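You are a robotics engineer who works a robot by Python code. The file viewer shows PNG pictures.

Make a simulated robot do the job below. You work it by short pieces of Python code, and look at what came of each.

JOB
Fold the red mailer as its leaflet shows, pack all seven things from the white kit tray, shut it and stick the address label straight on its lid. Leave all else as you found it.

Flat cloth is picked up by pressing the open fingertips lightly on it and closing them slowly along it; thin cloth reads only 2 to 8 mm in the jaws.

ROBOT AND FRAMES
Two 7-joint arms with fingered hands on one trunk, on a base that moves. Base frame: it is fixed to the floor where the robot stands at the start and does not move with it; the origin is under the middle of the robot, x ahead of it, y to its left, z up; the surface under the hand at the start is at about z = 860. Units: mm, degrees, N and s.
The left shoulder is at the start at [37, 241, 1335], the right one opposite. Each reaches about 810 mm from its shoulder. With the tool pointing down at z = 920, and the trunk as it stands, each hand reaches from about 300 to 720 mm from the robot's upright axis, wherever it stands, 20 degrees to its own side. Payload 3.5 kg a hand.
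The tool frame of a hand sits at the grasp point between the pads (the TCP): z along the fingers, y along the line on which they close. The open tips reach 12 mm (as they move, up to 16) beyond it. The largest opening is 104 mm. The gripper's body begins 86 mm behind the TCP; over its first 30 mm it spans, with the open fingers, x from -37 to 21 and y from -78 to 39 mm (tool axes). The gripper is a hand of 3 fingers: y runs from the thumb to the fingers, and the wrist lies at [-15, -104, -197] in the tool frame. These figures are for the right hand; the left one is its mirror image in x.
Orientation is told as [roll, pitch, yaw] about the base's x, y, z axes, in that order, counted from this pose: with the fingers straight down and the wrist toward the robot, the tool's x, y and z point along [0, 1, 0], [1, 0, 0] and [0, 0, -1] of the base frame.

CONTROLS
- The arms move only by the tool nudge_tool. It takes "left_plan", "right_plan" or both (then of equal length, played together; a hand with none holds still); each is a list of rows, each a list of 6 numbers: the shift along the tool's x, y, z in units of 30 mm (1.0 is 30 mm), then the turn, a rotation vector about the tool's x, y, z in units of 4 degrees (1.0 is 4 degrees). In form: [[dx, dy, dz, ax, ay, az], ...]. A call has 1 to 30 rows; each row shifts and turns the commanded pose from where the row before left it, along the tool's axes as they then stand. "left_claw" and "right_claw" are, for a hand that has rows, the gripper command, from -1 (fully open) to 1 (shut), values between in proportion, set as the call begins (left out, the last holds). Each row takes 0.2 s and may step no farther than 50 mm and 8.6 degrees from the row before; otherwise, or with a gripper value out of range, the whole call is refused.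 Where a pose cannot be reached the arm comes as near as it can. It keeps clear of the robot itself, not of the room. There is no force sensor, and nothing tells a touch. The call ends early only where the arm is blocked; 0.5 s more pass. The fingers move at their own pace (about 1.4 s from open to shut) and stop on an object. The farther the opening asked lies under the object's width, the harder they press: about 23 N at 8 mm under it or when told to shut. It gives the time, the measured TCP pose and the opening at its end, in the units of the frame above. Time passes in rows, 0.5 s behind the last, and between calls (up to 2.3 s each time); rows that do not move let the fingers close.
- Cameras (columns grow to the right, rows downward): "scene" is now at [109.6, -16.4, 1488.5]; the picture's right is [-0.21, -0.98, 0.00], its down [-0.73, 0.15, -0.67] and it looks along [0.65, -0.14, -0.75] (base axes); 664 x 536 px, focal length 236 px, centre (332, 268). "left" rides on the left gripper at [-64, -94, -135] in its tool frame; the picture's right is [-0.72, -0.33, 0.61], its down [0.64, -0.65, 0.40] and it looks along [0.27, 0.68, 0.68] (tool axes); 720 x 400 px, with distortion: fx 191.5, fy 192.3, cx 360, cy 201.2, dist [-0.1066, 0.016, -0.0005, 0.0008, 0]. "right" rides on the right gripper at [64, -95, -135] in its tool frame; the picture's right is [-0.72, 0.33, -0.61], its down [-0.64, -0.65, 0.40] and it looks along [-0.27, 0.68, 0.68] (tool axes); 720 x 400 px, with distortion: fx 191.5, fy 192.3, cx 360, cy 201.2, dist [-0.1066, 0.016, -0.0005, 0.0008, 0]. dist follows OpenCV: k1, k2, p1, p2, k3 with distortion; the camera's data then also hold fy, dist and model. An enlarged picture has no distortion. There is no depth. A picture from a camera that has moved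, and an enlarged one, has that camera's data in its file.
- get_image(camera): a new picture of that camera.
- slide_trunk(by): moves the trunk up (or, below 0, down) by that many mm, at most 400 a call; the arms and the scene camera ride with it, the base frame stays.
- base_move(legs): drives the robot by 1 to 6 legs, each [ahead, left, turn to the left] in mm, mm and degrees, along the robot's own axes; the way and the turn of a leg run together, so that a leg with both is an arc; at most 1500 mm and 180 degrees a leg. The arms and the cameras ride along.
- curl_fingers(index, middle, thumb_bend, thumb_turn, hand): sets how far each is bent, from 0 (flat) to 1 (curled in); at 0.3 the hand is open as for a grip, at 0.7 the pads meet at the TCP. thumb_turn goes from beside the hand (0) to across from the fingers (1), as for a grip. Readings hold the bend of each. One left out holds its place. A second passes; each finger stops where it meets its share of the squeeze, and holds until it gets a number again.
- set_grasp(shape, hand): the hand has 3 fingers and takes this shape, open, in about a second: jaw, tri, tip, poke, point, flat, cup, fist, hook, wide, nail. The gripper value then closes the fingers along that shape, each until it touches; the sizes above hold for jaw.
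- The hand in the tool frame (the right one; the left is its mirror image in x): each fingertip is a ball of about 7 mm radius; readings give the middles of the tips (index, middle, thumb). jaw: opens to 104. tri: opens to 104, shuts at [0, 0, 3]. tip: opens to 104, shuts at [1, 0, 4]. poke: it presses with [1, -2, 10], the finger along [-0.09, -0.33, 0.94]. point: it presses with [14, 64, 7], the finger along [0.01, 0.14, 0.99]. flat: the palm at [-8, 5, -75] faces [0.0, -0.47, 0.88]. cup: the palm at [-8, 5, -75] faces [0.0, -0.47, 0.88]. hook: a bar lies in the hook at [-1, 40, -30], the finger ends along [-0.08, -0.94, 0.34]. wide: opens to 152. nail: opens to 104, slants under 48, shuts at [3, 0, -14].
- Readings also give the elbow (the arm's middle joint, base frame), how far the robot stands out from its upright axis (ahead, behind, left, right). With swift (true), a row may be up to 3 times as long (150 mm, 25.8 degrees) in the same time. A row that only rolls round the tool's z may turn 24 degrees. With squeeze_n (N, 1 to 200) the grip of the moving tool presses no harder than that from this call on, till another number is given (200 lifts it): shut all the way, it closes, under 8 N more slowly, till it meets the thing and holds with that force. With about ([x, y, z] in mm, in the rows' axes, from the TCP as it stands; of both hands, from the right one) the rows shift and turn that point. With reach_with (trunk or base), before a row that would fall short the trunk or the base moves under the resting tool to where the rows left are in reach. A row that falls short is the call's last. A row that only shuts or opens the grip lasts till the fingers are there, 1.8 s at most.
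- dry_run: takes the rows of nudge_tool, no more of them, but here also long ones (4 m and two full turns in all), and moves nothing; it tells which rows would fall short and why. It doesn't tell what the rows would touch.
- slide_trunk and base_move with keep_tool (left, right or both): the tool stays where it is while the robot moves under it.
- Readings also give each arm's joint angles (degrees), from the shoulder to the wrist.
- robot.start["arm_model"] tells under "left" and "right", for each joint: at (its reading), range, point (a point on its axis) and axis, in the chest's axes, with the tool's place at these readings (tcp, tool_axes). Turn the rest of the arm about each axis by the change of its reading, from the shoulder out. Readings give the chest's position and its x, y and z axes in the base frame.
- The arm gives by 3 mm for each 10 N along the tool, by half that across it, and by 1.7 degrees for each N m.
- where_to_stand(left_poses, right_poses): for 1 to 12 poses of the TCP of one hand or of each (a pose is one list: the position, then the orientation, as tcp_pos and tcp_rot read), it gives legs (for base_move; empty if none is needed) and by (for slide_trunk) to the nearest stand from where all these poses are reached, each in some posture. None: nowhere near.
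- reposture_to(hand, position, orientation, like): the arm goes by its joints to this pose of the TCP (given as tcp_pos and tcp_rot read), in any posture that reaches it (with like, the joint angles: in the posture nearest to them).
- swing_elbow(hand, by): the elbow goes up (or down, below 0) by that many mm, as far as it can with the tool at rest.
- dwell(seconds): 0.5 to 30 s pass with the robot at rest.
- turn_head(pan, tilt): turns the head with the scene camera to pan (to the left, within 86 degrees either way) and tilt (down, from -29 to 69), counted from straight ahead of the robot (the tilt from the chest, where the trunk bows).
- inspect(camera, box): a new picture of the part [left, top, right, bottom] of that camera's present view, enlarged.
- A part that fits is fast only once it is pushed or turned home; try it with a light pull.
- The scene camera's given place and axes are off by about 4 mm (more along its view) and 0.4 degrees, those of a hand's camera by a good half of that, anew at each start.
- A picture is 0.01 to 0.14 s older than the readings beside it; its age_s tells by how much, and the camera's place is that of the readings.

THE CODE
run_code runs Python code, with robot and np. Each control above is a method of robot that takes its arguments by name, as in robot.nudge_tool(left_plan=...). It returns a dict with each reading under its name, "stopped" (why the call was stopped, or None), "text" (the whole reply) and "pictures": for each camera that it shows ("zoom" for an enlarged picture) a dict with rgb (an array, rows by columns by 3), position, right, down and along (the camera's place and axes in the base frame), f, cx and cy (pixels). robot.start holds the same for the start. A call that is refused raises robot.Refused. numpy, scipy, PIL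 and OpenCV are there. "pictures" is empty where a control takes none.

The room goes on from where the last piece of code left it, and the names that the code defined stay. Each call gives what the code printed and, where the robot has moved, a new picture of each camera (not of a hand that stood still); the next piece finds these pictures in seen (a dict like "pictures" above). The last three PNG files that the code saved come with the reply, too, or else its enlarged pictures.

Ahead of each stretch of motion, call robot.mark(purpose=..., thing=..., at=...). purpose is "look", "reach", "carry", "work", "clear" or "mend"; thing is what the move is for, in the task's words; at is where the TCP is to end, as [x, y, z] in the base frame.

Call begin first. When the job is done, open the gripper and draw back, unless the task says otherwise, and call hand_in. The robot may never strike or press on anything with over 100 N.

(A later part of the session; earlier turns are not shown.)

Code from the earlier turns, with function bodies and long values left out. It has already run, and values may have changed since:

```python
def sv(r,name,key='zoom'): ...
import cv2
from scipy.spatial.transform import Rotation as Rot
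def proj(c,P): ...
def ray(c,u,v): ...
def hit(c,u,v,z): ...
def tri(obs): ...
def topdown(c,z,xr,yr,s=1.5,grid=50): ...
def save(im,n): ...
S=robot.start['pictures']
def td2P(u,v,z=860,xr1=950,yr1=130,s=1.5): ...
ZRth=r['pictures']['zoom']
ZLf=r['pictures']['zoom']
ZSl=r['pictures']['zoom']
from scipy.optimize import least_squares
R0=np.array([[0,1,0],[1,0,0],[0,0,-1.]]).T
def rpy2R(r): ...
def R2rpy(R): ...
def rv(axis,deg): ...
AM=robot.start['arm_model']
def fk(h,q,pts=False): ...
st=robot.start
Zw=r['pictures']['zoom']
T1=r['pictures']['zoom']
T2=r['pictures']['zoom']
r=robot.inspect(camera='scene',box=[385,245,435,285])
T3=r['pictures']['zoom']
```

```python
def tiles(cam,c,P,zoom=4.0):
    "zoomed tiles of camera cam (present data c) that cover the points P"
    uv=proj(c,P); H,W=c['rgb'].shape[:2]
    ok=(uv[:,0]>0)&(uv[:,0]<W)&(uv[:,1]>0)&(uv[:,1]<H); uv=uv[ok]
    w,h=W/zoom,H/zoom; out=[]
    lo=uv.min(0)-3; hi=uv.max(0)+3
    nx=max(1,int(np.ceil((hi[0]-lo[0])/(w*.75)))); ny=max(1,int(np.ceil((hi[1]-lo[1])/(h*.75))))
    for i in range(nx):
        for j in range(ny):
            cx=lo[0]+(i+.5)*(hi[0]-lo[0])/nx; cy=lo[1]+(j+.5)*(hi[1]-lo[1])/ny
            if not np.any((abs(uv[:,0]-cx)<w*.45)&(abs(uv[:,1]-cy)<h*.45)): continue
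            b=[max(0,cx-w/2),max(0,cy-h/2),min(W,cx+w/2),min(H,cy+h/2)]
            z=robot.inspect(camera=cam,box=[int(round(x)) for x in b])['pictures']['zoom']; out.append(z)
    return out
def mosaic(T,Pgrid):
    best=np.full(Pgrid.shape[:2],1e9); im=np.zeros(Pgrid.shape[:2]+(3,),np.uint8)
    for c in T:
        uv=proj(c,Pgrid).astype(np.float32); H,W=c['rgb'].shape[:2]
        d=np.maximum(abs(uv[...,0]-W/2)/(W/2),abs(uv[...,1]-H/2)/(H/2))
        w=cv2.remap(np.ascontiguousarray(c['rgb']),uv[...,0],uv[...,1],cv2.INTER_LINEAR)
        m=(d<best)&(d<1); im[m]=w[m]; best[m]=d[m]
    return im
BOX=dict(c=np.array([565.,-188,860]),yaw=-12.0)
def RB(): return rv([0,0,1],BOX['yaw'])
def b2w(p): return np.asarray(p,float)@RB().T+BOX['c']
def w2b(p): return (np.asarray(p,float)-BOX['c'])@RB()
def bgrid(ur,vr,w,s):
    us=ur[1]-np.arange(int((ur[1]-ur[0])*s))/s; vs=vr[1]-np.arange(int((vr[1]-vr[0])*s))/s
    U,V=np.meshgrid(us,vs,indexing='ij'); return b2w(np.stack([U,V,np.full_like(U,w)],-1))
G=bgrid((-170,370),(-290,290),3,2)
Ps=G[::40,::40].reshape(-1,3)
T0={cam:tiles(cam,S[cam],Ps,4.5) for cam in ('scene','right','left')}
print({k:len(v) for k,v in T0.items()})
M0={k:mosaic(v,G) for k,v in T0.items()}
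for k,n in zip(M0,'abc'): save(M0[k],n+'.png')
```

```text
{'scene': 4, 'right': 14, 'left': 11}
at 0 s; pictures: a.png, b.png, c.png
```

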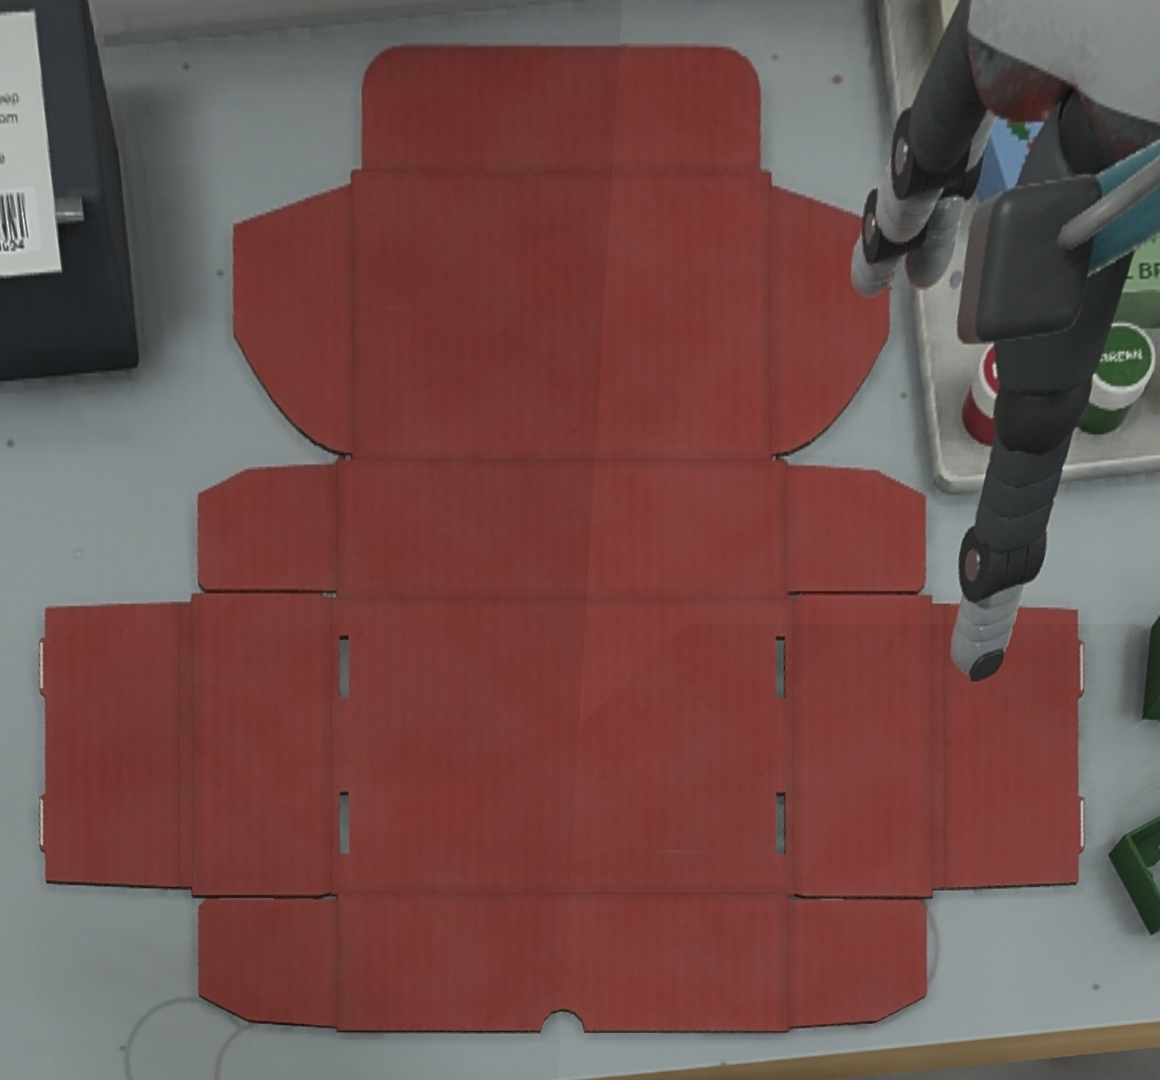

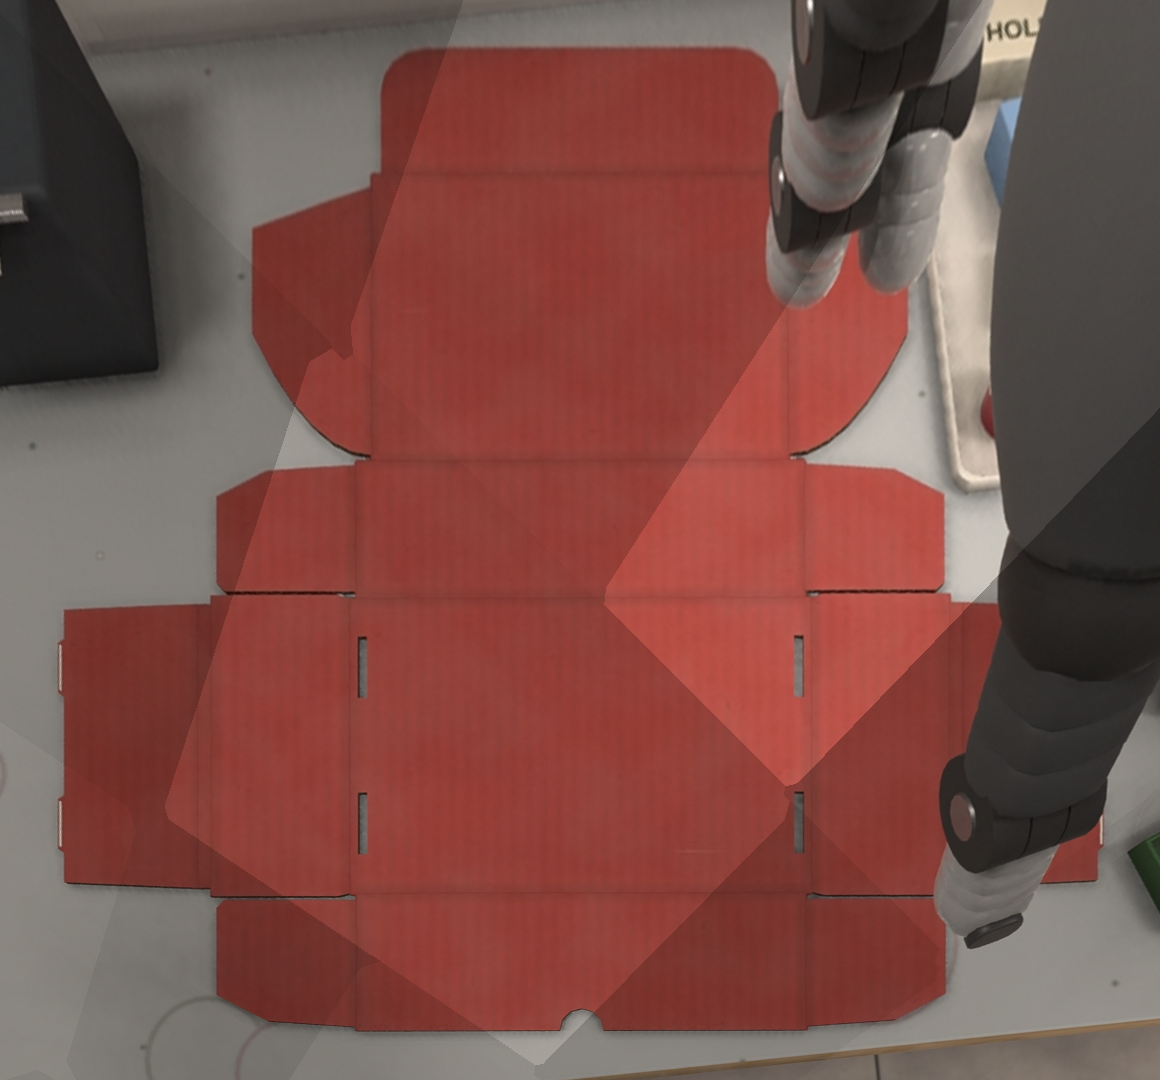

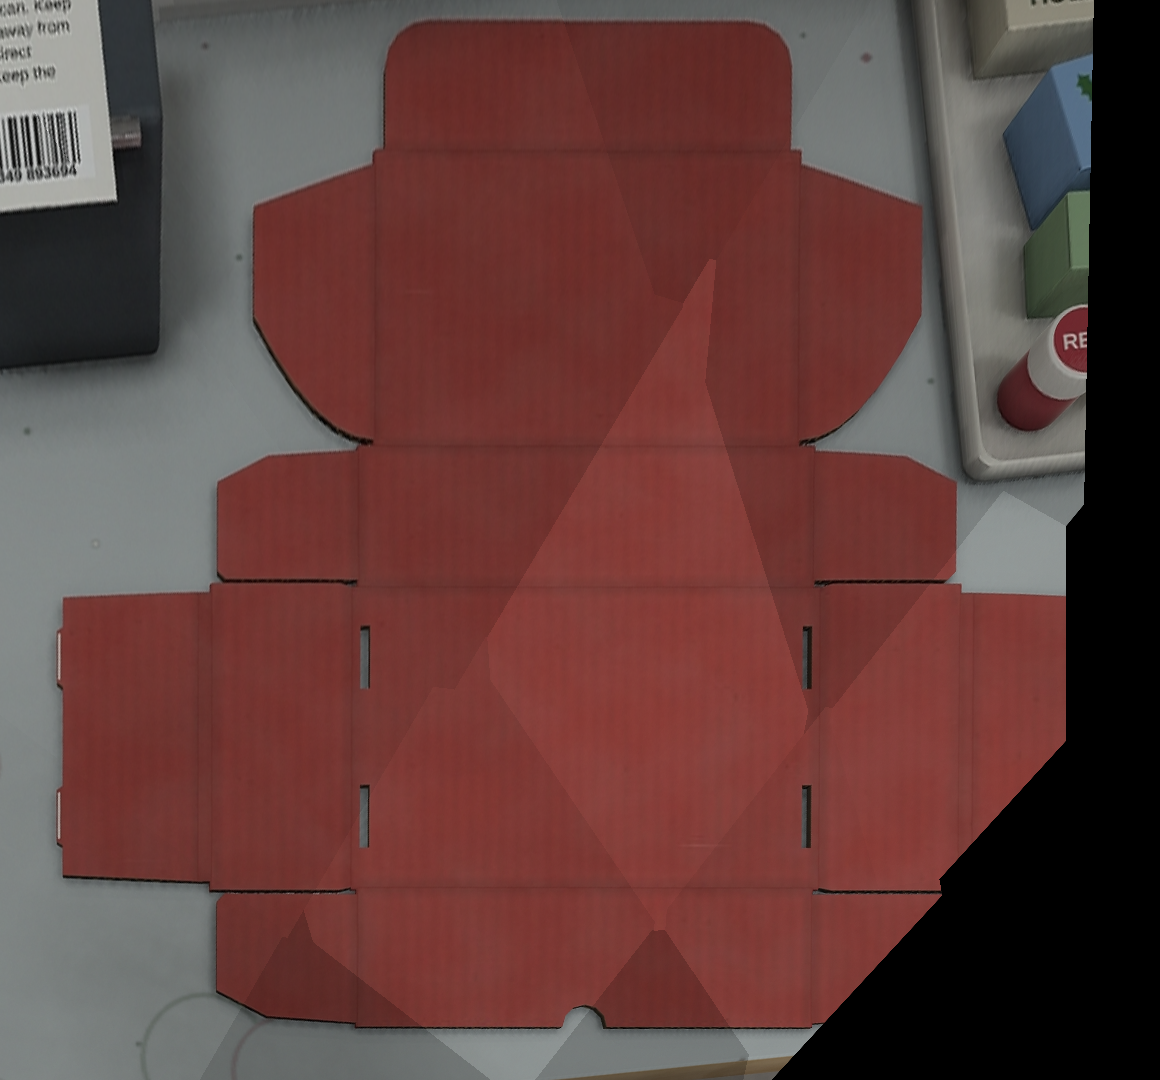

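```python
CAL={k:np.zeros(6) for k in ('scene','left','right')}
def cal(c,cam,e=None):
    e=CAL[cam] if e is None else e
    A=np.stack([c['right'],c['down'],c['along']],1)
    U,_,Vt=np.linalg.svd(A); A=U@Vt
    A2=A@Rot.from_rotvec(np.radians(e[3:])).as_matrix()
    d=dict(c); d['position']=np.asarray(c['position'])+A@e[:3]; d['right'],d['down'],d['along']=A2.T
    return d
picks=[[(46,607),(64,610),(63,598)],[(46,882),(64,882),(63,876)],[(344.5,666),(362.5,667),(365,657)],[(344.5,823),(362.5,823),(364.5,816.5)],
[(780.5,666.5),(798.5,666),(807,657.5)],[(781,823),(799,823),(806.5,816.5)],[(337.5,1030),(356,1029.5),(355.5,1026)],[(789,1030.5),(807,1029.5),(812,1026)],
[(234,225),(253,229),(254,207)],[(352,170),(371,173),(373,150)],[(198.5,493),(217,496),(217.5,482)],[(925.5,494.5),(944,494),(956,482)]]
OBS=[] # (cam, camdata, point id or xyz, uv, sigma_mm)
def nog(c): return {k:v for k,v in c.items() if k!='rgb'}
for i,pp in enumerate(picks):
    for cam,(q,r_) in zip(('scene','right','left'),pp):
        P=b2w([370-r_/2,290-q/2,3]); OBS.append((cam,nog(S[cam]),i,proj(S[cam],P),0.5))
def tipw(s,h,i): return rpy2R(s[h+'_tcp_rot'])@np.array(s[h+'_fingertips'][i])+s[h+'_tcp_pos']
OBS+= [('scene',nog(T2),tipw(st,'left',2),np.array([348,400.]),1.0),('scene',nog(T3),tipw(st,'right',2),np.array([346,385.]),1.0),
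       ('left',nog(T1),tipw(st,'left',2),np.array([362,212.]),1.0),('right',nog(ZRth),tipw(st,'right',2),np.array([329,215.]),1.0)]
def bundle(npt):
    P0=np.zeros((npt,2))
    for cam,c,i,uv,sg in OBS:
        if isinstance(i,int): P0[i]=hit(c,*uv,862)[:2]
    def res(x):
        E=dict(zip(('scene','left','right'),x[:18].reshape(3,6))); z=x[18]; P=x[19:].reshape(-1,2); out=[]
        for cam,c,i,uv,sg in OBS:
            cc=cal(c,cam,E[cam]); p=np.array([*P[i],z]) if isinstance(i,int) else i
            o,d=ray(cc,*uv); w=p-o; out+=list((w-d*(w@d))/sg)
        for k in E:
            s=1 if k=='scene' else .6
            out+=list(E[k]/(np.array([3,3,5,.3,.3,.3])*s))
        out.append((z-861.5)/5)
        return np.array(out)
    s=least_squares(res,np.r_[np.zeros(18),862,P0.ravel()])
    return s
s=bundle(12); np.set_printoptions(precision=2)
print(s.x[:18].reshape(3,6),s.x[18],np.abs(s.fun).max(),s.cost)
cov=np.linalg.inv(s.jac.T@s.jac); print(np.sqrt(np.diag(cov))[:21])
for k,e in zip(('scene','left','right'),s.x[:18].reshape(3,6)): CAL[k]=e
print(w2b(np.c_[s.x[19:].reshape(-1,2),np.full(12,s.x[18])]))
```

```text
[[ 4.51 -0.31 -0.55  0.03  0.24 -0.09]
 [ 0.6   0.13  3.04 -0.23  0.11  0.09]
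 [-0.55 -0.71 -0.73  0.04  0.13  0.07]] 862.7392209549605 1.5036906766711222 7.693522605026062
[1.49 1.3  1.29 0.13 0.13 0.1  0.77 0.9  1.44 0.1  0.11 0.1  0.81 0.95 1.41 0.11 0.13 0.1  2.65 2.42 0.95]
[[  67.03  259.29    2.74]
 [ -70.02  259.33    2.74]
 [  38.03  109.84    2.74]
 [ -40.5   109.91    2.74]
 [  38.1  -108.82    2.74]
 [ -40.5  -108.91    2.74]
 [-144.08  113.67    2.74]
 [-144.19 -112.6     2.74]
 [ 258.8   164.91    2.74]
 [ 286.84  105.88    2.74]
 [ 124.25  182.84    2.74]
 [ 124.5  -181.92    2.74]]
at 0 s; pictures: none, as the robot has not moved
```

```python
BOX['c']=b2w([-1.3,0.5,0]); print(BOX)
def totool(s,h,P): return (np.asarray(P)-s[h+'_tcp_pos'])@rpy2R(s[h+'_tcp_rot'])
c1,c2=cal(T1,'left'),cal(T2,'scene')
for name,a,b in [('ball',(362,212),(348,400)),('nail c',(387,305),(333,453)),('nail tip',(392,318),(336,471)),('nail base',(380,284),(331,434)),('pin',(303,86),(374,271))]:
    p,e=tri([(c1,*a),(c2,*b)]); print(name,totool(st,'left',p),e)
# IK
def ik(h,pos,R,q0,w=0.02):
    lo,hi=np.array(AM[h]['range']).T; q0=np.clip(q0,lo+1,hi-1)
    def res(q):
        p,Rt=fk(h,q); return np.r_[p-pos,Rot.from_matrix(Rt@R.T).as_rotvec()*200,(q-q0)*w]
    s=least_squares(res,q0,bounds=(lo,hi),max_nfev=60); return s.x,np.linalg.norm(s.fun[:3]),np.degrees(np.linalg.norm(s.fun[3:6])/200)
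def ori(yaw=0,tilt=0,roll=0):
    "in the box frame: roll about the hand's own heading, tilt fingers forward, then yaw"
    return rv([0,0,1],yaw)@rv([1,0,0],roll)@rv([0,1,0],-tilt)@R0
def chk(h,pb,Rb,D=480,dz=0,v0=0):
    Cx=rv([0,1,0],2.7); cp=np.array([17.8-D,v0,1335.3+dz-860])
    q,e,a=ik(h,Cx.T@(np.array(pb)-cp),Cx.T@Rb,np.array([25,25,0,90,0,-60,0.]))
    return q.round(0),round(e,1),round(a,1)
for dz in (0,-100):
  print('dz',dz)
  for nm,tip,R in [('front',(-143,50,5),ori(0,40)),('front-30',(-143,50,5),ori(-30,40)),('side-90',(0,260,5),ori(-90,40)),('side-60',(-50,260,5),ori(-60,40)),('sidefront',(-75,175,5),ori(-20,40)),
                 ('ear-90',(110,182,5),ori(-90,40)),('ear-60',(110,182,5),ori(-60,40)),('wing',(170,150,5),ori(-45,40)),('pinch-90',(0,112,40),ori(-90,0)),('pinch90',(0,112,40),ori(90,0))]:
    print(nm,chk('left',np.array(tip)-R@np.array([0,-59,2]),R,460,dz))
```

```text
{'c': array([ 563.83, -187.24,  860.  ]), 'yaw': -12.0}
ball [  0.48 -58.8    1.73] [0.3, 0.3]
nail c [  1.76 -66.63   1.71] [0.0, 0.0]
nail tip [  3.07 -67.16   5.26] [0.4, 0.4]
nail base [  0.85 -65.3   -0.72] [0.4, 0.4]
pin [ -9.98 -53.6  -20.34] [0.1, 0.1]
dz 0
front (array([ -7.,  15., -55., 103., -77., -56.,  87.]), np.float64(0.0), np.float64(0.0))
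front-30 (array([-20.,  10., -28., 108.,  -2.,  -7.,  -0.]), np.float64(0.0), np.float64(0.0))
side-90 (array([  49.,   17.,   17.,   12.,   65., -102., -125.]), np.float64(1.7), np.float64(0.5))
side-60 (array([  8.,   8.,  23.,  77.,  83., -83., -94.]), np.float64(0.0), np.float64(0.0))
sidefront (array([-14.,  20., -17., 105.,   7.,  -6.,   6.]), np.float64(0.0), np.float64(0.0))
ear-90 (array([  56.,   12.,  -30.,   11.,  109.,  -80., -120.]), np.float64(32.7), np.float64(10.3))
ear-60 (array([  50.,    7.,   21.,   13.,   74.,  -68., -117.]), np.float64(1.3), np.float64(0.4))
wing (array([ 56.,   8., -78.,  11.,   6.,  41.,  53.]), np.float64(9.7), np.float64(2.2))
pinch-90 (array([ 32.,   2., -20.,  72.,  46., -86., -70.]), np.float64(0.0), np.float64(0.0))
pinch90 (array([  26.,  -18.,  -10.,   73.,  -50., -106.,   96.]), np.float64(0.0), np.float64(0.0))
dz -100
front (array([-16.,   7., -46., 124., -68., -52.,  58.]), np.float64(0.0), np.float64(0.0))
front-30 (array([-20.,  12., -30., 129.,  -5., -27.,   4.]), np.float64(0.0), np.float64(0.0))
side-90 (array([  35.,   13.,   19.,   59.,   78., -113.,  -92.]), np.float64(0.0), np.float64(0.0))
side-60 (array([  8.,   8.,  24.,  98.,  82., -87., -73.]), np.float64(0.0), np.float64(0.0))
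sidefront (array([-15.,  21., -13., 126.,  10., -25.,   6.]), np.float64(0.0), np.float64(0.0))
ear-90 (array([  63.,   12.,  -22.,   11.,  101.,  -90., -111.]), np.float64(11.6), np.float64(3.7))
ear-60 (array([ 37.,   3.,  15.,  59.,  69., -76., -83.]), np.float64(0.1), np.float64(0.0))
wing (array([ 42.,  -3.,  16.,  52.,  62., -56., -82.]), np.float64(0.0), np.float64(0.0))
pinch-90 (array([ 37.,   4., -21.,  86.,  51., -98., -56.]), np.float64(0.0), np.float64(0.0))
pinch90 (array([  29.,  -23.,   -8.,   87.,  -60., -115.,   80.]), np.float64(2.8), np.float64(0.9))
at 0 s; pictures: none, as the robot has not moved
```

```python
np.set_printoptions(precision=1)
LAST={'s':st}
def show(s,keys=('tcp_pos','tcp_rot','grip_width','bend','fingertips')):
    print('t',s['t'],'stopped',s['stopped'])
    for h in ('left','right'):
        R=RB().T@rpy2R(s[h+'_tcp_rot'])
        print(h,'B',w2b(s[h+'_tcp_pos']),'rpyB',R2rpy(R),'w',s[h+'_grip_width'],s[h+'_shape'],s[h+'_bend'],'q',np.round(s[h+'_joint angles']))
        print('    tips tool',s[h+'_fingertips'],'B',[w2b(tipw(s,h,i)).round(1).tolist() for i in range(3)])
robot.mark(purpose='reach',thing='red mailer',at=[480,-170,1095])
r=robot.base_move(legs=[[102,-75,-11.8]]); LAST['s']=r; print(r['text']); show(r)
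```

```text
t: 1.8
left_tcp_pos: [535.2, -21.8, 1095.4]
left_tcp_rot: [0.0, 0.0, -11.7]
left_grip_width: 103.6
left_shape: jaw
left_bend: [0.3, 0.3, 0.3, 0.97]
left_fingertips: [[-7.0, 58.3, 2.7], [10.0, 59.6, 3.2], [0.4, -58.7, 1.9]]
left_joint angles: [22.5, -4.2, -14.5, 131.1, -9.1, -115.1, 8.9]
left_elbow: [296.6, 91.8, 1063.0]
right_tcp_pos: [475.0, -415.5, 1119.2]
right_tcp_rot: [0.0, 0.0, -11.7]
right_grip_width: 103.5
right_shape: jaw
right_bend: [0.3, 0.3, 0.3, 0.97]
right_fingertips: [[6.6, 57.6, 2.5], [-10.8, 58.6, 4.6], [-0.1, -59.0, 1.8]]
right_joint angles: [29.2, 21.2, -7.3, 128.7, 21.1, -113.4, 20.3]
right_elbow: [207.8, -459.1, 1095.6]
trunk travel left (down, up): [-430.0, 324.0]
robot x, y, heading: [96.5, -86.8, -11.6]
stands out: [519.0, 240.0, 297.0, 410.0]
chest position: [108.5, -84.6, 1335.9]
chest axes: [[0.9781, -0.203, -0.0468], [0.2032, 0.9791, -0.0004], [0.0459, -0.0091, 0.9989]]
head pan, tilt: [-11.9, 48.3]
t 1.8 stopped None
left B [-62.4 155.9 235.4] rpyB [0.  0.  0.3] w 103.6 jaw [0.3, 0.3, 0.3, 0.97] q [  22.   -4.  -14.  131.   -9. -115.    9.]
    tips tool [[-7.0, 58.3, 2.7], [10.0, 59.6, 3.2], [0.4, -58.7, 1.9]] B [[-4.1, 149.2, 232.7], [-2.9, 166.2, 232.2], [-121.1, 156.0, 233.5]]
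right B [ -39.4 -241.7  259.2] rpyB [0.  0.  0.3] w 103.5 jaw [0.3, 0.3, 0.3, 0.97] q [  29.   21.   -7.  129.   21. -113.   20.]
    tips tool [[6.6, 57.6, 2.5], [-10.8, 58.6, 4.6], [-0.1, -59.0, 1.8]] B [[18.1, -234.8, 256.7], [19.2, -252.2, 254.6], [-98.4, -242.1, 257.4]]
at 2 s; pictures: scene, right, left
```

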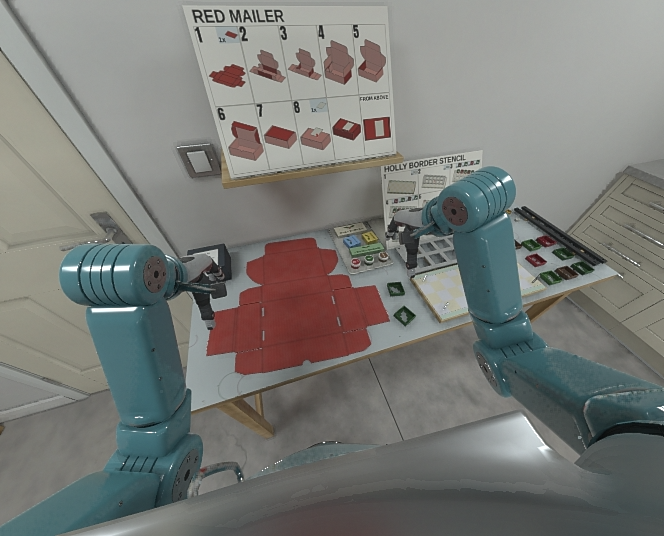

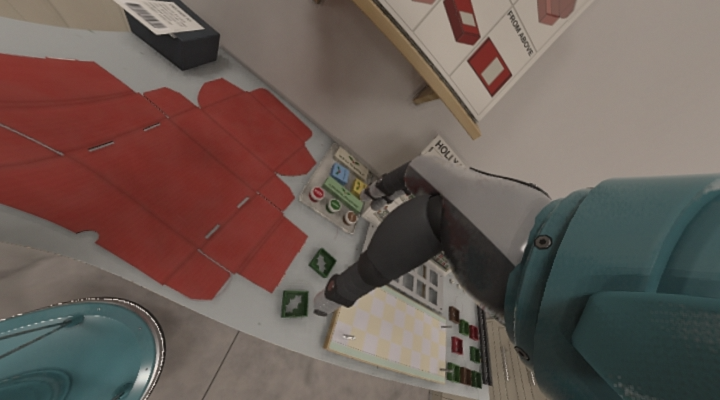

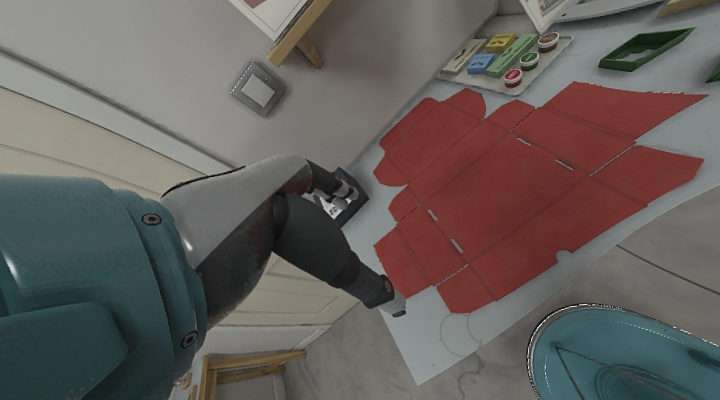

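```python
S1=dict(seen); st1=r
def zoom(cam,box,name=None):
    z=robot.inspect(camera=cam,box=[int(round(b)) for b in box])['pictures']['zoom']
    if name: save(z['rgb'],name)
    return cal(z,cam)
Tr_s=zoom('scene',[322,212,408,282],'a.png')
Tr_r=zoom('right',[280,135,400,245],'b.png')
Tr_l=zoom('left',[430,20,590,110],'c.png')
T1m={cam:tiles(cam,S1[cam],Ps,4.5) for cam in ('scene','right','left')}
Leaf=zoom('scene',[352,100,402,150])
```

```text
at 2 s; pictures: a.png, b.png, c.png
```

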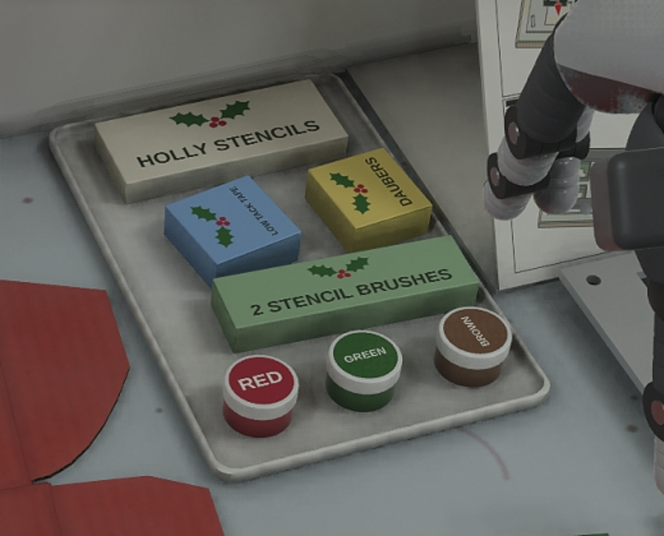

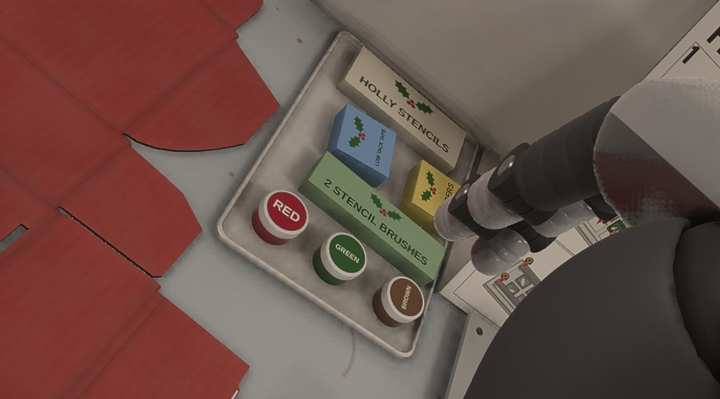

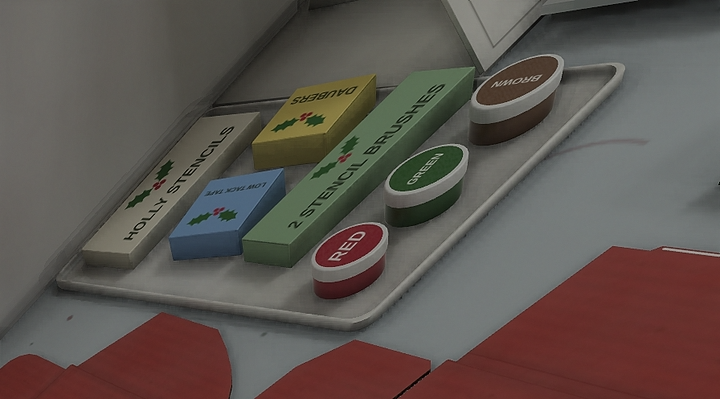

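```python
G1=bgrid((-170,370),(-290,290),2.5,2)
M1={k:mosaic([cal(t,k) for t in v],G1) for k,v in T1m.items()}
for k,n in zip(M1,'abc'): save(M1[k],n+'.png')
```

```text
at 2 s; pictures: a.png, b.png, c.png
```

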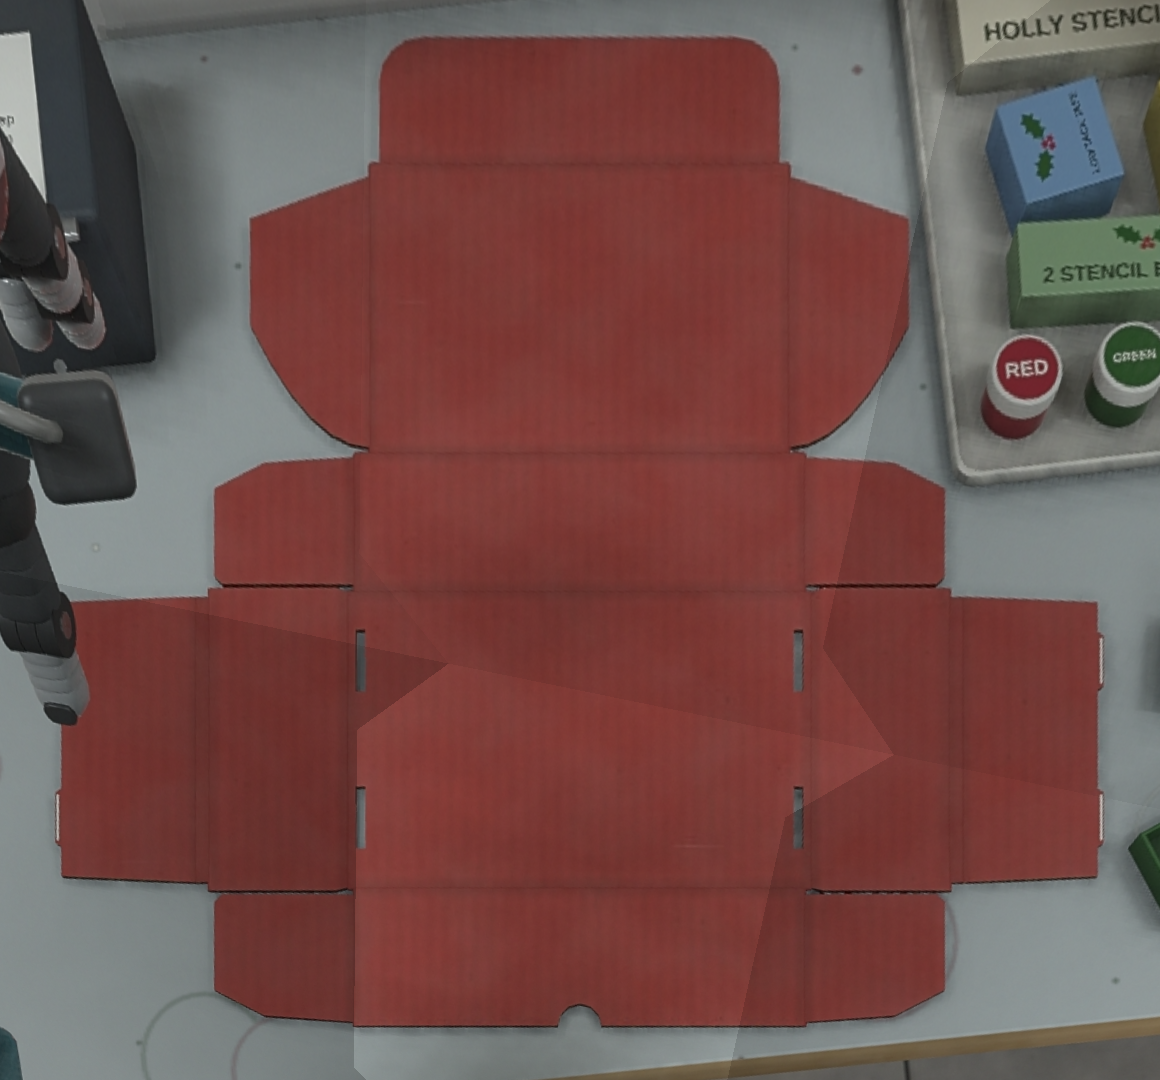

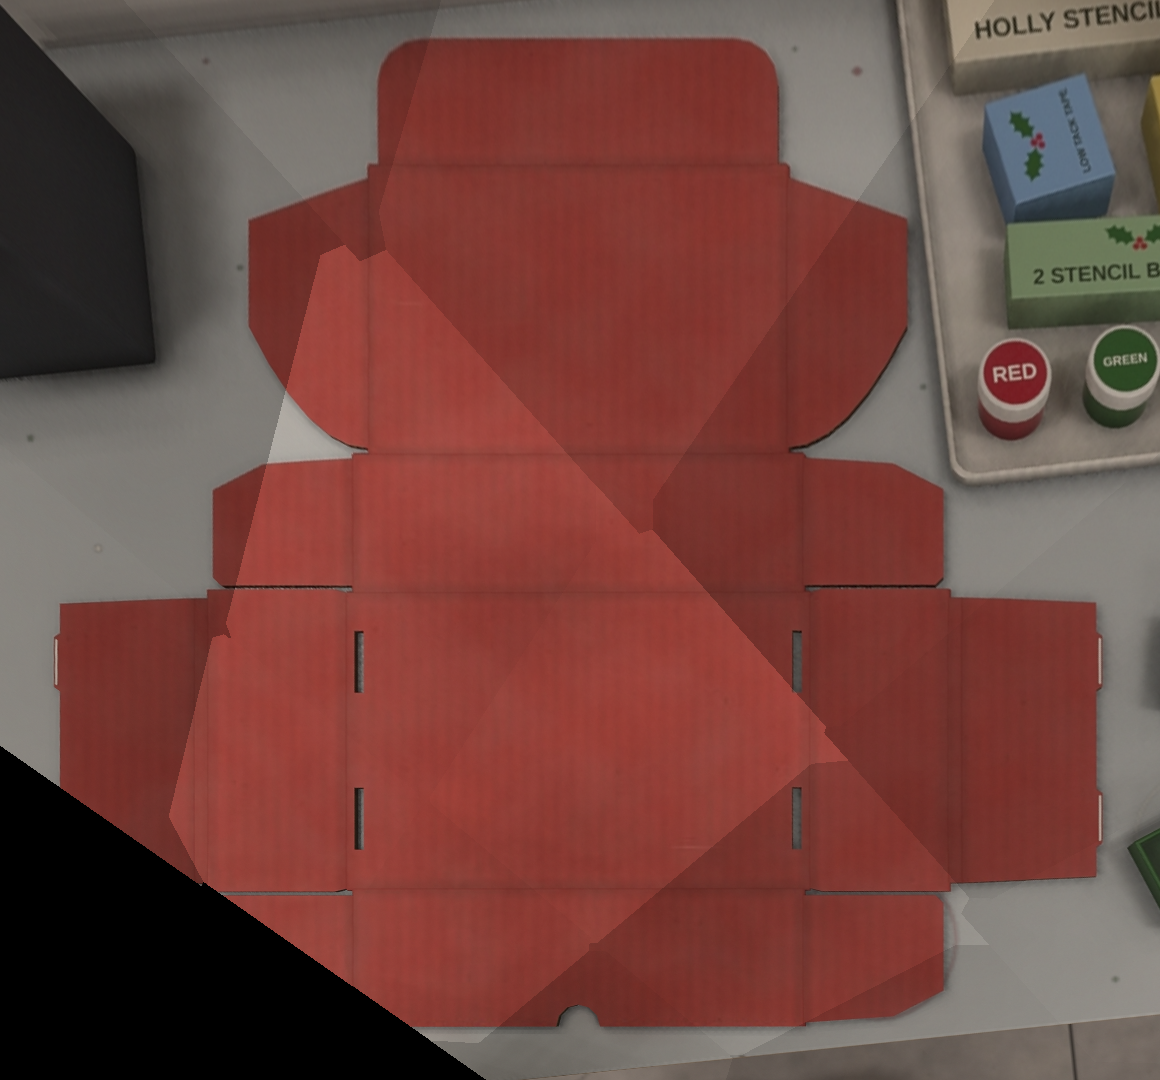

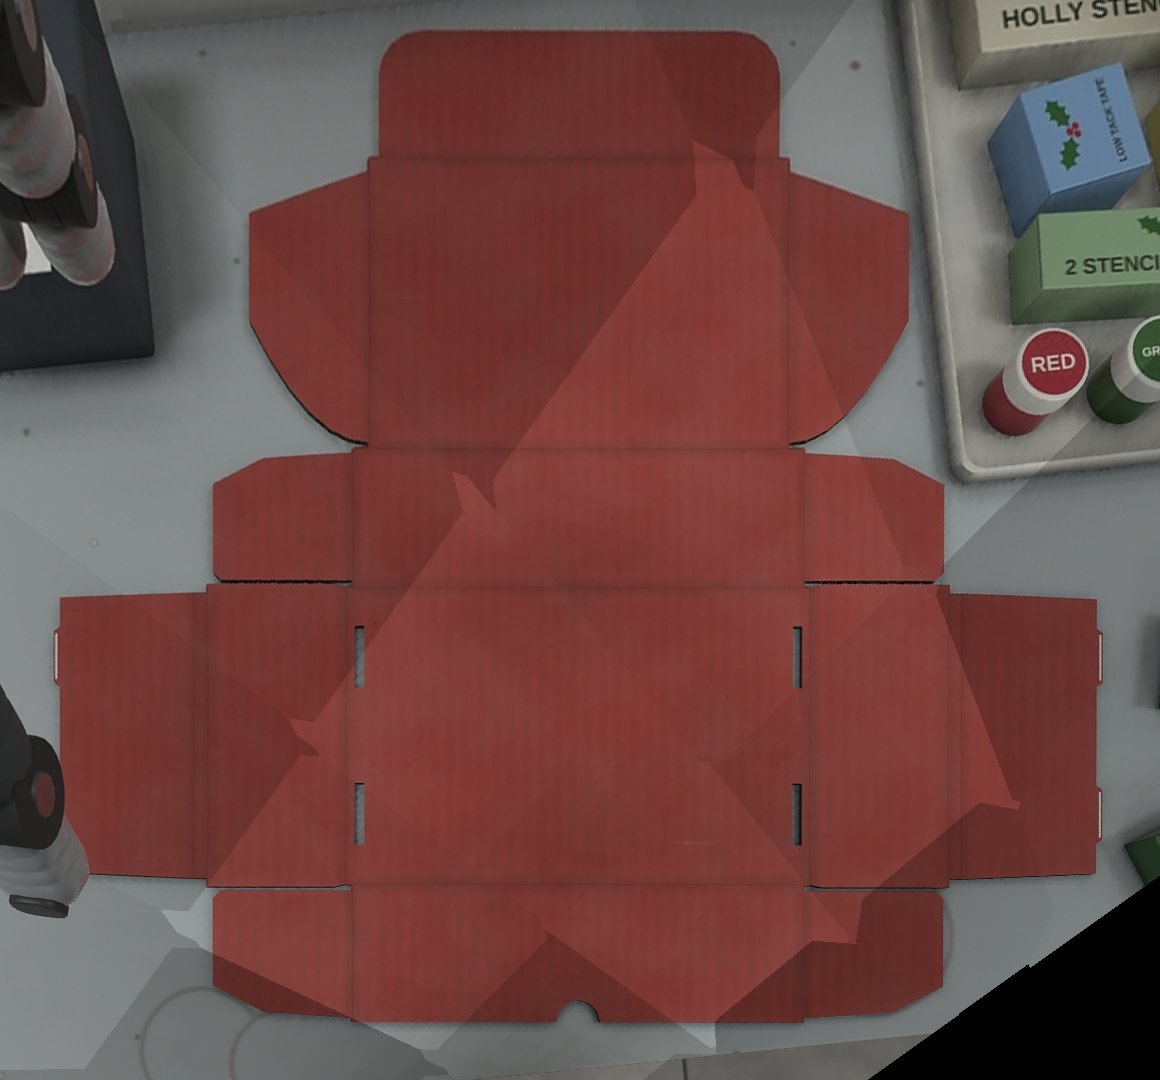

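```python
IT={}
for nm,ps,pl in [('stencils',[(95,122),(313,80),(348,135),(124,183)],[(80,249),(199,116),(260,112),(130,253)]),
 ('tape',[(164,207),(252,175),(301,232),(213,265)],[(169,237),(213,179),(285,168),(239,230)]),
 ('daubers',[(306,169),(384,147),(432,204),(352,228)],[(252,143),(297,91),(376,73),(326,134)]),
 ('brushes',[(212,279),(451,236),(479,281),(235,326)],[(242,239),(416,71),(475,66),(295,244)])]:
    P=np.array([tri([(Tr_s,*a),(Tr_l,*b)])[0] for a,b in zip(ps,pl)]); z=P[:,2].mean()
    P2=np.array([hit(Tr_s,*a,z) for a in ps]); IT[nm]=P2
    print(nm,P[:,2],'centre',P2.mean(0),'sides',np.linalg.norm(P2-np.roll(P2,-1,0),axis=1),'yaw',np.degrees(np.arctan2(*((P2[0]-P2[3])+(P2[1]-P2[2]))[[1,0]])),np.degrees(np.arctan2(*((P2[0]-P2[1])+(P2[3]-P2[2]))[[1,0]]))-90)
for nm,a,b,c in [('red',(260,379),(287,211),(351,245)),('green',(365,354),(346,254),(427,168)),('brown',(474,332),(405,297),(518,80))]:
    p,e=tri([(Tr_s,*a),(Tr_r,*b),(Tr_l,*c)]); IT[nm]=p; print(nm,p,e)
print('dia',np.linalg.norm(hit(Tr_s,222,381,IT['red'][2])-hit(Tr_s,298,377,IT['red'][2])))
print('tray floor',tri([(Tr_s,127,203),(Tr_l,133,269)]),tri([(Tr_s,235,353),(Tr_l,291,267)]))
save(Leaf['rgb'],'a.png')
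save(topdown(Tr_s,885,(620,950),(-620,-370),s=3),'b.png')
```

```text
stencils [877.4 877.1 877.3 881.1] centre [ 857.4 -502.1  878.2] sides [125.1  49.3 125.7  51.7] yaw -6.949177868511285 -5.988527331959759
tape [884.9 881.8 882.8 885.9] centre [ 785.6 -472.   883.8] sides [52.3 48.4 51.  48.1] yaw 3.5221358338294686 4.652862195276697
daubers [884.3 879.3 882.4 883.7] centre [ 781.7 -547.9  882.4] sides [45.9 48.8 46.1 49.1] yaw -0.5858548704836454 -0.5694702536353589
brushes [880.6 881.3 880.1 882.8] centre [ 726.8 -503.9  881.2] sides [124.8  33.7 124.6  33.6] yaw -7.726600749759313 -9.079425284486206
red [ 679.6 -431.7  887.1] [0.2, 0.2, 0.1]
green [ 674.7 -483.5  886.7] [0.7, 0.9, 0.7]
brown [ 667.6 -538.1  886.8] [0.6, 0.5, 0.9]
dia 35.06284946691321
tray floor (array([ 841.6, -439.7,  862.1]), [1.0, 1.0]) (array([ 722.1, -442.4,  861.2]), [0.9, 0.9])
at 2 s; pictures: a.png, b.png
```

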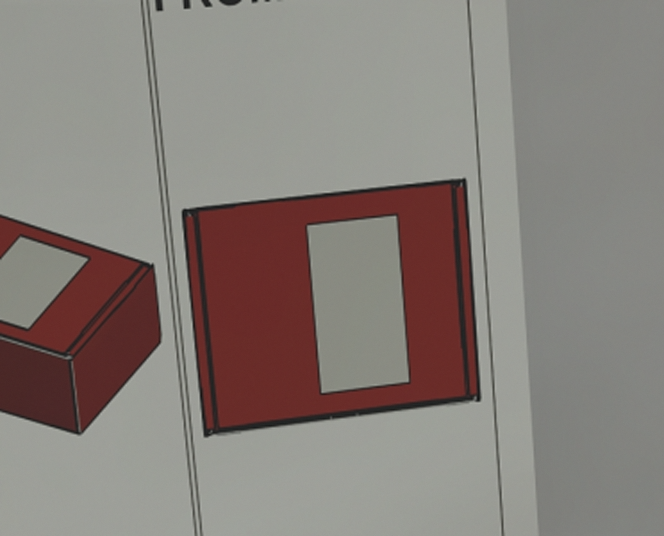

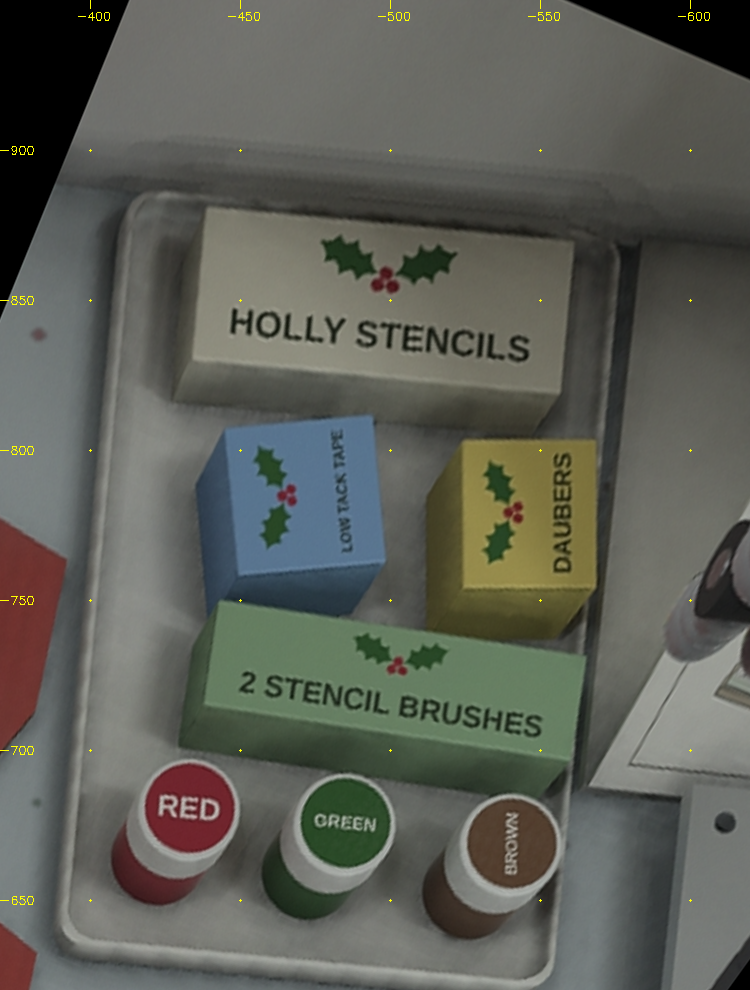

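```python
c1,c2=cal(ZLf,'left'),cal(ZSl,'scene')
for name,a,b in [('pip pin',(302,143),(375,170)),('dip pin',(365,184),(394,192)),('idx tip',(376,222),(388,213)),('mid tip',(326,272),(347,219))]:
    p,e=tri([(c1,*a),(c2,*b)]); print(name,totool(st,'left',p),e)
# label place in the leaflet
H=cv2.getPerspectiveTransform(np.float32([(184,210),(465,180),(480,400),(205,436)]),np.float32([(116,75),(-116,75),(-116,-75),(116,-75)]))
print(cv2.perspectiveTransform(np.float32([[(307,225),(398,215),(410,381),(321,394)]]),H))
from scipy.spatial.transform import Slerp
CMD={}
def sync(s=None,hands=('left','right')):
    s=s or LAST['s']
    for h in hands: CMD[h]=(np.array(s[h+'_tcp_pos'],float),rpy2R(s[h+'_tcp_rot']))
sync()
def cmdB(h): return w2b(CMD[h][0]),RB().T@CMD[h][1]
def W(pb,Rb): return b2w(pb),RB()@Rb
def tipB(tip,Rb,off): return W(np.asarray(tip,float)-Rb@np.asarray(off,float),Rb)
def ang(Ra,Rb): return np.degrees(np.linalg.norm(Rot.from_matrix(Ra.T@Rb).as_rotvec()))
def seg(a,b,step=40,rstep=8,n=None):
    n=n or max(1,int(np.ceil(max(np.linalg.norm(b[0]-a[0])/step,ang(a[1],b[1])/rstep)-1e-6)))
    d=Rot.from_matrix(a[1].T@b[1]).as_rotvec()
    return [(a[0]+(b[0]-a[0])*t,a[1]@Rot.from_rotvec(d*t).as_matrix()) for t in np.arange(1,n+1)/n]
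def path(h,wps,start=None):
    "wps: (pose) or (pose,step) or (pose,step,rstep)"
    cur=start or CMD[h]; out=[]
    for w in wps:
        if isinstance(w[0],tuple): out+=seg(cur,w[0],*w[1:]); cur=w[0]
        else: out+=seg(cur,w); cur=w
    return out
def rows(h,P):
    cur=CMD[h]; out=[]
    for p,R in P:
        out.append([float(x) for x in np.r_[cur[1].T@(p-cur[0])/30,np.degrees(Rot.from_matrix(cur[1].T@R).as_rotvec())/4]]); cur=(p,R)
    return out
def pad(L,R_):
    n=max(len(L or []),len(R_ or []))
    return [(P+[P[-1]]*(n-len(P)) if P else None) for P in (L,R_)]
def dry(L=None,R=None):
    L,R=pad(L,R); kw={}
    def thin(P):
        if len(P)<=30: return P
        return [P[i] for i in np.unique(np.linspace(0,len(P)-1,30).round().astype(int))]
    if L: kw['left_plan']=rows('left',thin(L))
    if R: kw['right_plan']=rows('right',thin(R))
    t=robot.dry_run(**kw)['text']; print(t); return t
def go(L=None,R=None,lc=None,rc=None,quiet=False,**kw):
    L,R=pad(L,R); n=len(L or R); k=int(np.ceil(n/30)); m=int(np.ceil(n/k))
    for i in range(0,n,m):
        a=dict(kw)
        if L:
            a['left_plan']=rows('left',L[i:i+m])
            if lc is not None: a['left_claw']=float(lc)
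        if R:
            a['right_plan']=rows('right',R[i:i+m])
            if rc is not None: a['right_claw']=float(rc)
        s=robot.nudge_tool(**a); LAST['s']=s
        if L: CMD['left']=L[i:i+m][-1]
        if R: CMD['right']=R[i:i+m][-1]
        if s['stopped']:
            print('STOPPED',s['text']); sync(s,[h for h,P in (('left',L),('right',R)) if P]); break
    if not quiet: rep(s)
    return s
def rep(s=None):
    s=s or LAST['s']; print('t',s['t'],'stopped',s['stopped'])
    for h in ('left','right'):
        Rw=rpy2R(s[h+'_tcp_rot']); e=(np.array(s[h+'_tcp_pos'])-CMD[h][0])@RB(); er=np.degrees(Rot.from_matrix(Rw@CMD[h][1].T).as_rotvec())@RB()
        print(h[0].upper(),'B',w2b(s[h+'_tcp_pos']),'rpy',R2rpy(RB().T@Rw),'err',e,er,'w',s[h+'_grip_width'],s[h+'_shape'],s[h+'_bend'],'q',np.round(s[h+'_joint angles']).astype(int))
        print('   tips',s[h+'_fingertips'],'B',[w2b(tipw(s,h,i)).round(1).tolist() for i in range(3)])
def mark(p,thing,pose): robot.mark(purpose=p,thing=thing,at=[float(x) for x in (pose[0] if isinstance(pose,tuple) else pose)])
print(robot.dry_run(left_plan=[[0]*6],right_plan=[[0]*6])['text'])
print([tipw(LAST['s'],h,i) for h in ('left','right') for i in range(3)])
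```

```text
pip pin [-13.2  50.1 -32.3] [0.4, 0.4]
dip pin [-7.3 69.1  1.6] [0.2, 0.2]
idx tip [-4.2 61.   5.3] [0.1, 0.1]
mid tip [15.5 66.2 10.9] [0.3, 0.3]
[[[ 18.1  56.6]
  [-57.7  56.6]
  [-57.4 -55.8]
  [ 18.  -56.9]]]
every row is in reach
left fingertips at the last pose, as now bent (base frame): [[591.0, -39.0, 1092.0], [595.0, -22.0, 1091.0], [478.0, -9.0, 1093.0]]
right fingertips at the last pose, as now bent (base frame): [[534.0, -422.0, 1115.0], [531.0, -439.0, 1114.0], [418.0, -404.0, 1116.0]]
[array([ 590.9,  -40.5, 1092.7]), array([ 595.6,  -24.1, 1092.2]), array([ 477.8,   -9.5, 1093.5]), array([ 532.7, -420.7, 1116.7]), array([ 530.2, -438. , 1114.6]), array([ 417.2, -403.6, 1117.4])]
at 2 s; pictures: scene
```

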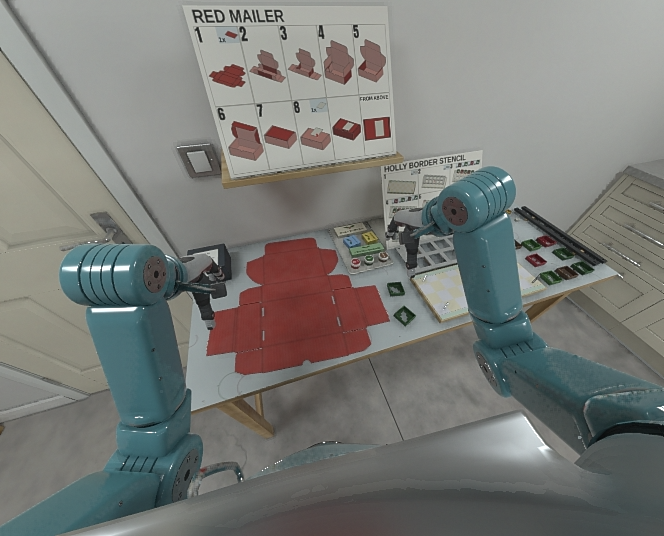

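```python
pL=W((-140,40,45),ori(-30,20)); pR=W((-10,-45,40),ori(55,0))
L=seg(CMD['left'],pL,n=9); R=seg(CMD['right'],pR,n=9)
t=dry(L,R)
if 'every row is in reach' in t:
    mark('reach','red mailer front wall',pL)
    LAST['s']=robot.set_grasp(shape='nail',hand='left')
    s=go(L,R,lc=0.42,rc=0.42)
```

```text
every row is in reach
left fingertips at the last pose, as now bent (base frame): [[472.0, -160.0, 921.0], [485.0, -148.0, 921.0], [394.0, -82.0, 882.0]]
right fingertips at the last pose, as now bent (base frame): [[584.0, -186.0, 896.0], [596.0, -198.0, 895.0], [502.0, -270.0, 897.0]]
t 5.2 stopped None
L B [-139.3   39.2   44.9] rpy [ -0.2 -20.2 -30.1] err [ 0.7 -0.8 -0.1] [-0.3 -0.1 -0.2] w 30.7 nail [0.7, 0.93, 0.5, 1.0] q [ -9  19 -39 118  -9 -42  19]
   tips [[-1.8, 22.7, -14.6], [9.1, -3.7, -46.8], [-2.2, -23.0, -15.3]] B [[-126.1, 29.6, 66.4], [-151.7, 57.1, 87.5], [-163.7, 50.8, 51.3]]
R B [-10.  -44.1  38. ] rpy [-0.  -0.2 55.2] err [ 0.   0.9 -2. ] [ 0.2 -0.1  0.2] w 28.1 jaw [0.58, 0.58, 0.59, 1.0] q [ 28  13 -36  85  39 -64 -23]
   tips [[5.7, 22.2, 4.6], [-10.8, 22.6, 4.1], [0.3, -23.2, 2.4]] B [[-2.0, -22.6, 33.5], [11.8, -31.7, 34.0], [-23.5, -63.0, 35.5]]
at 5 s; pictures: scene, right, left
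```

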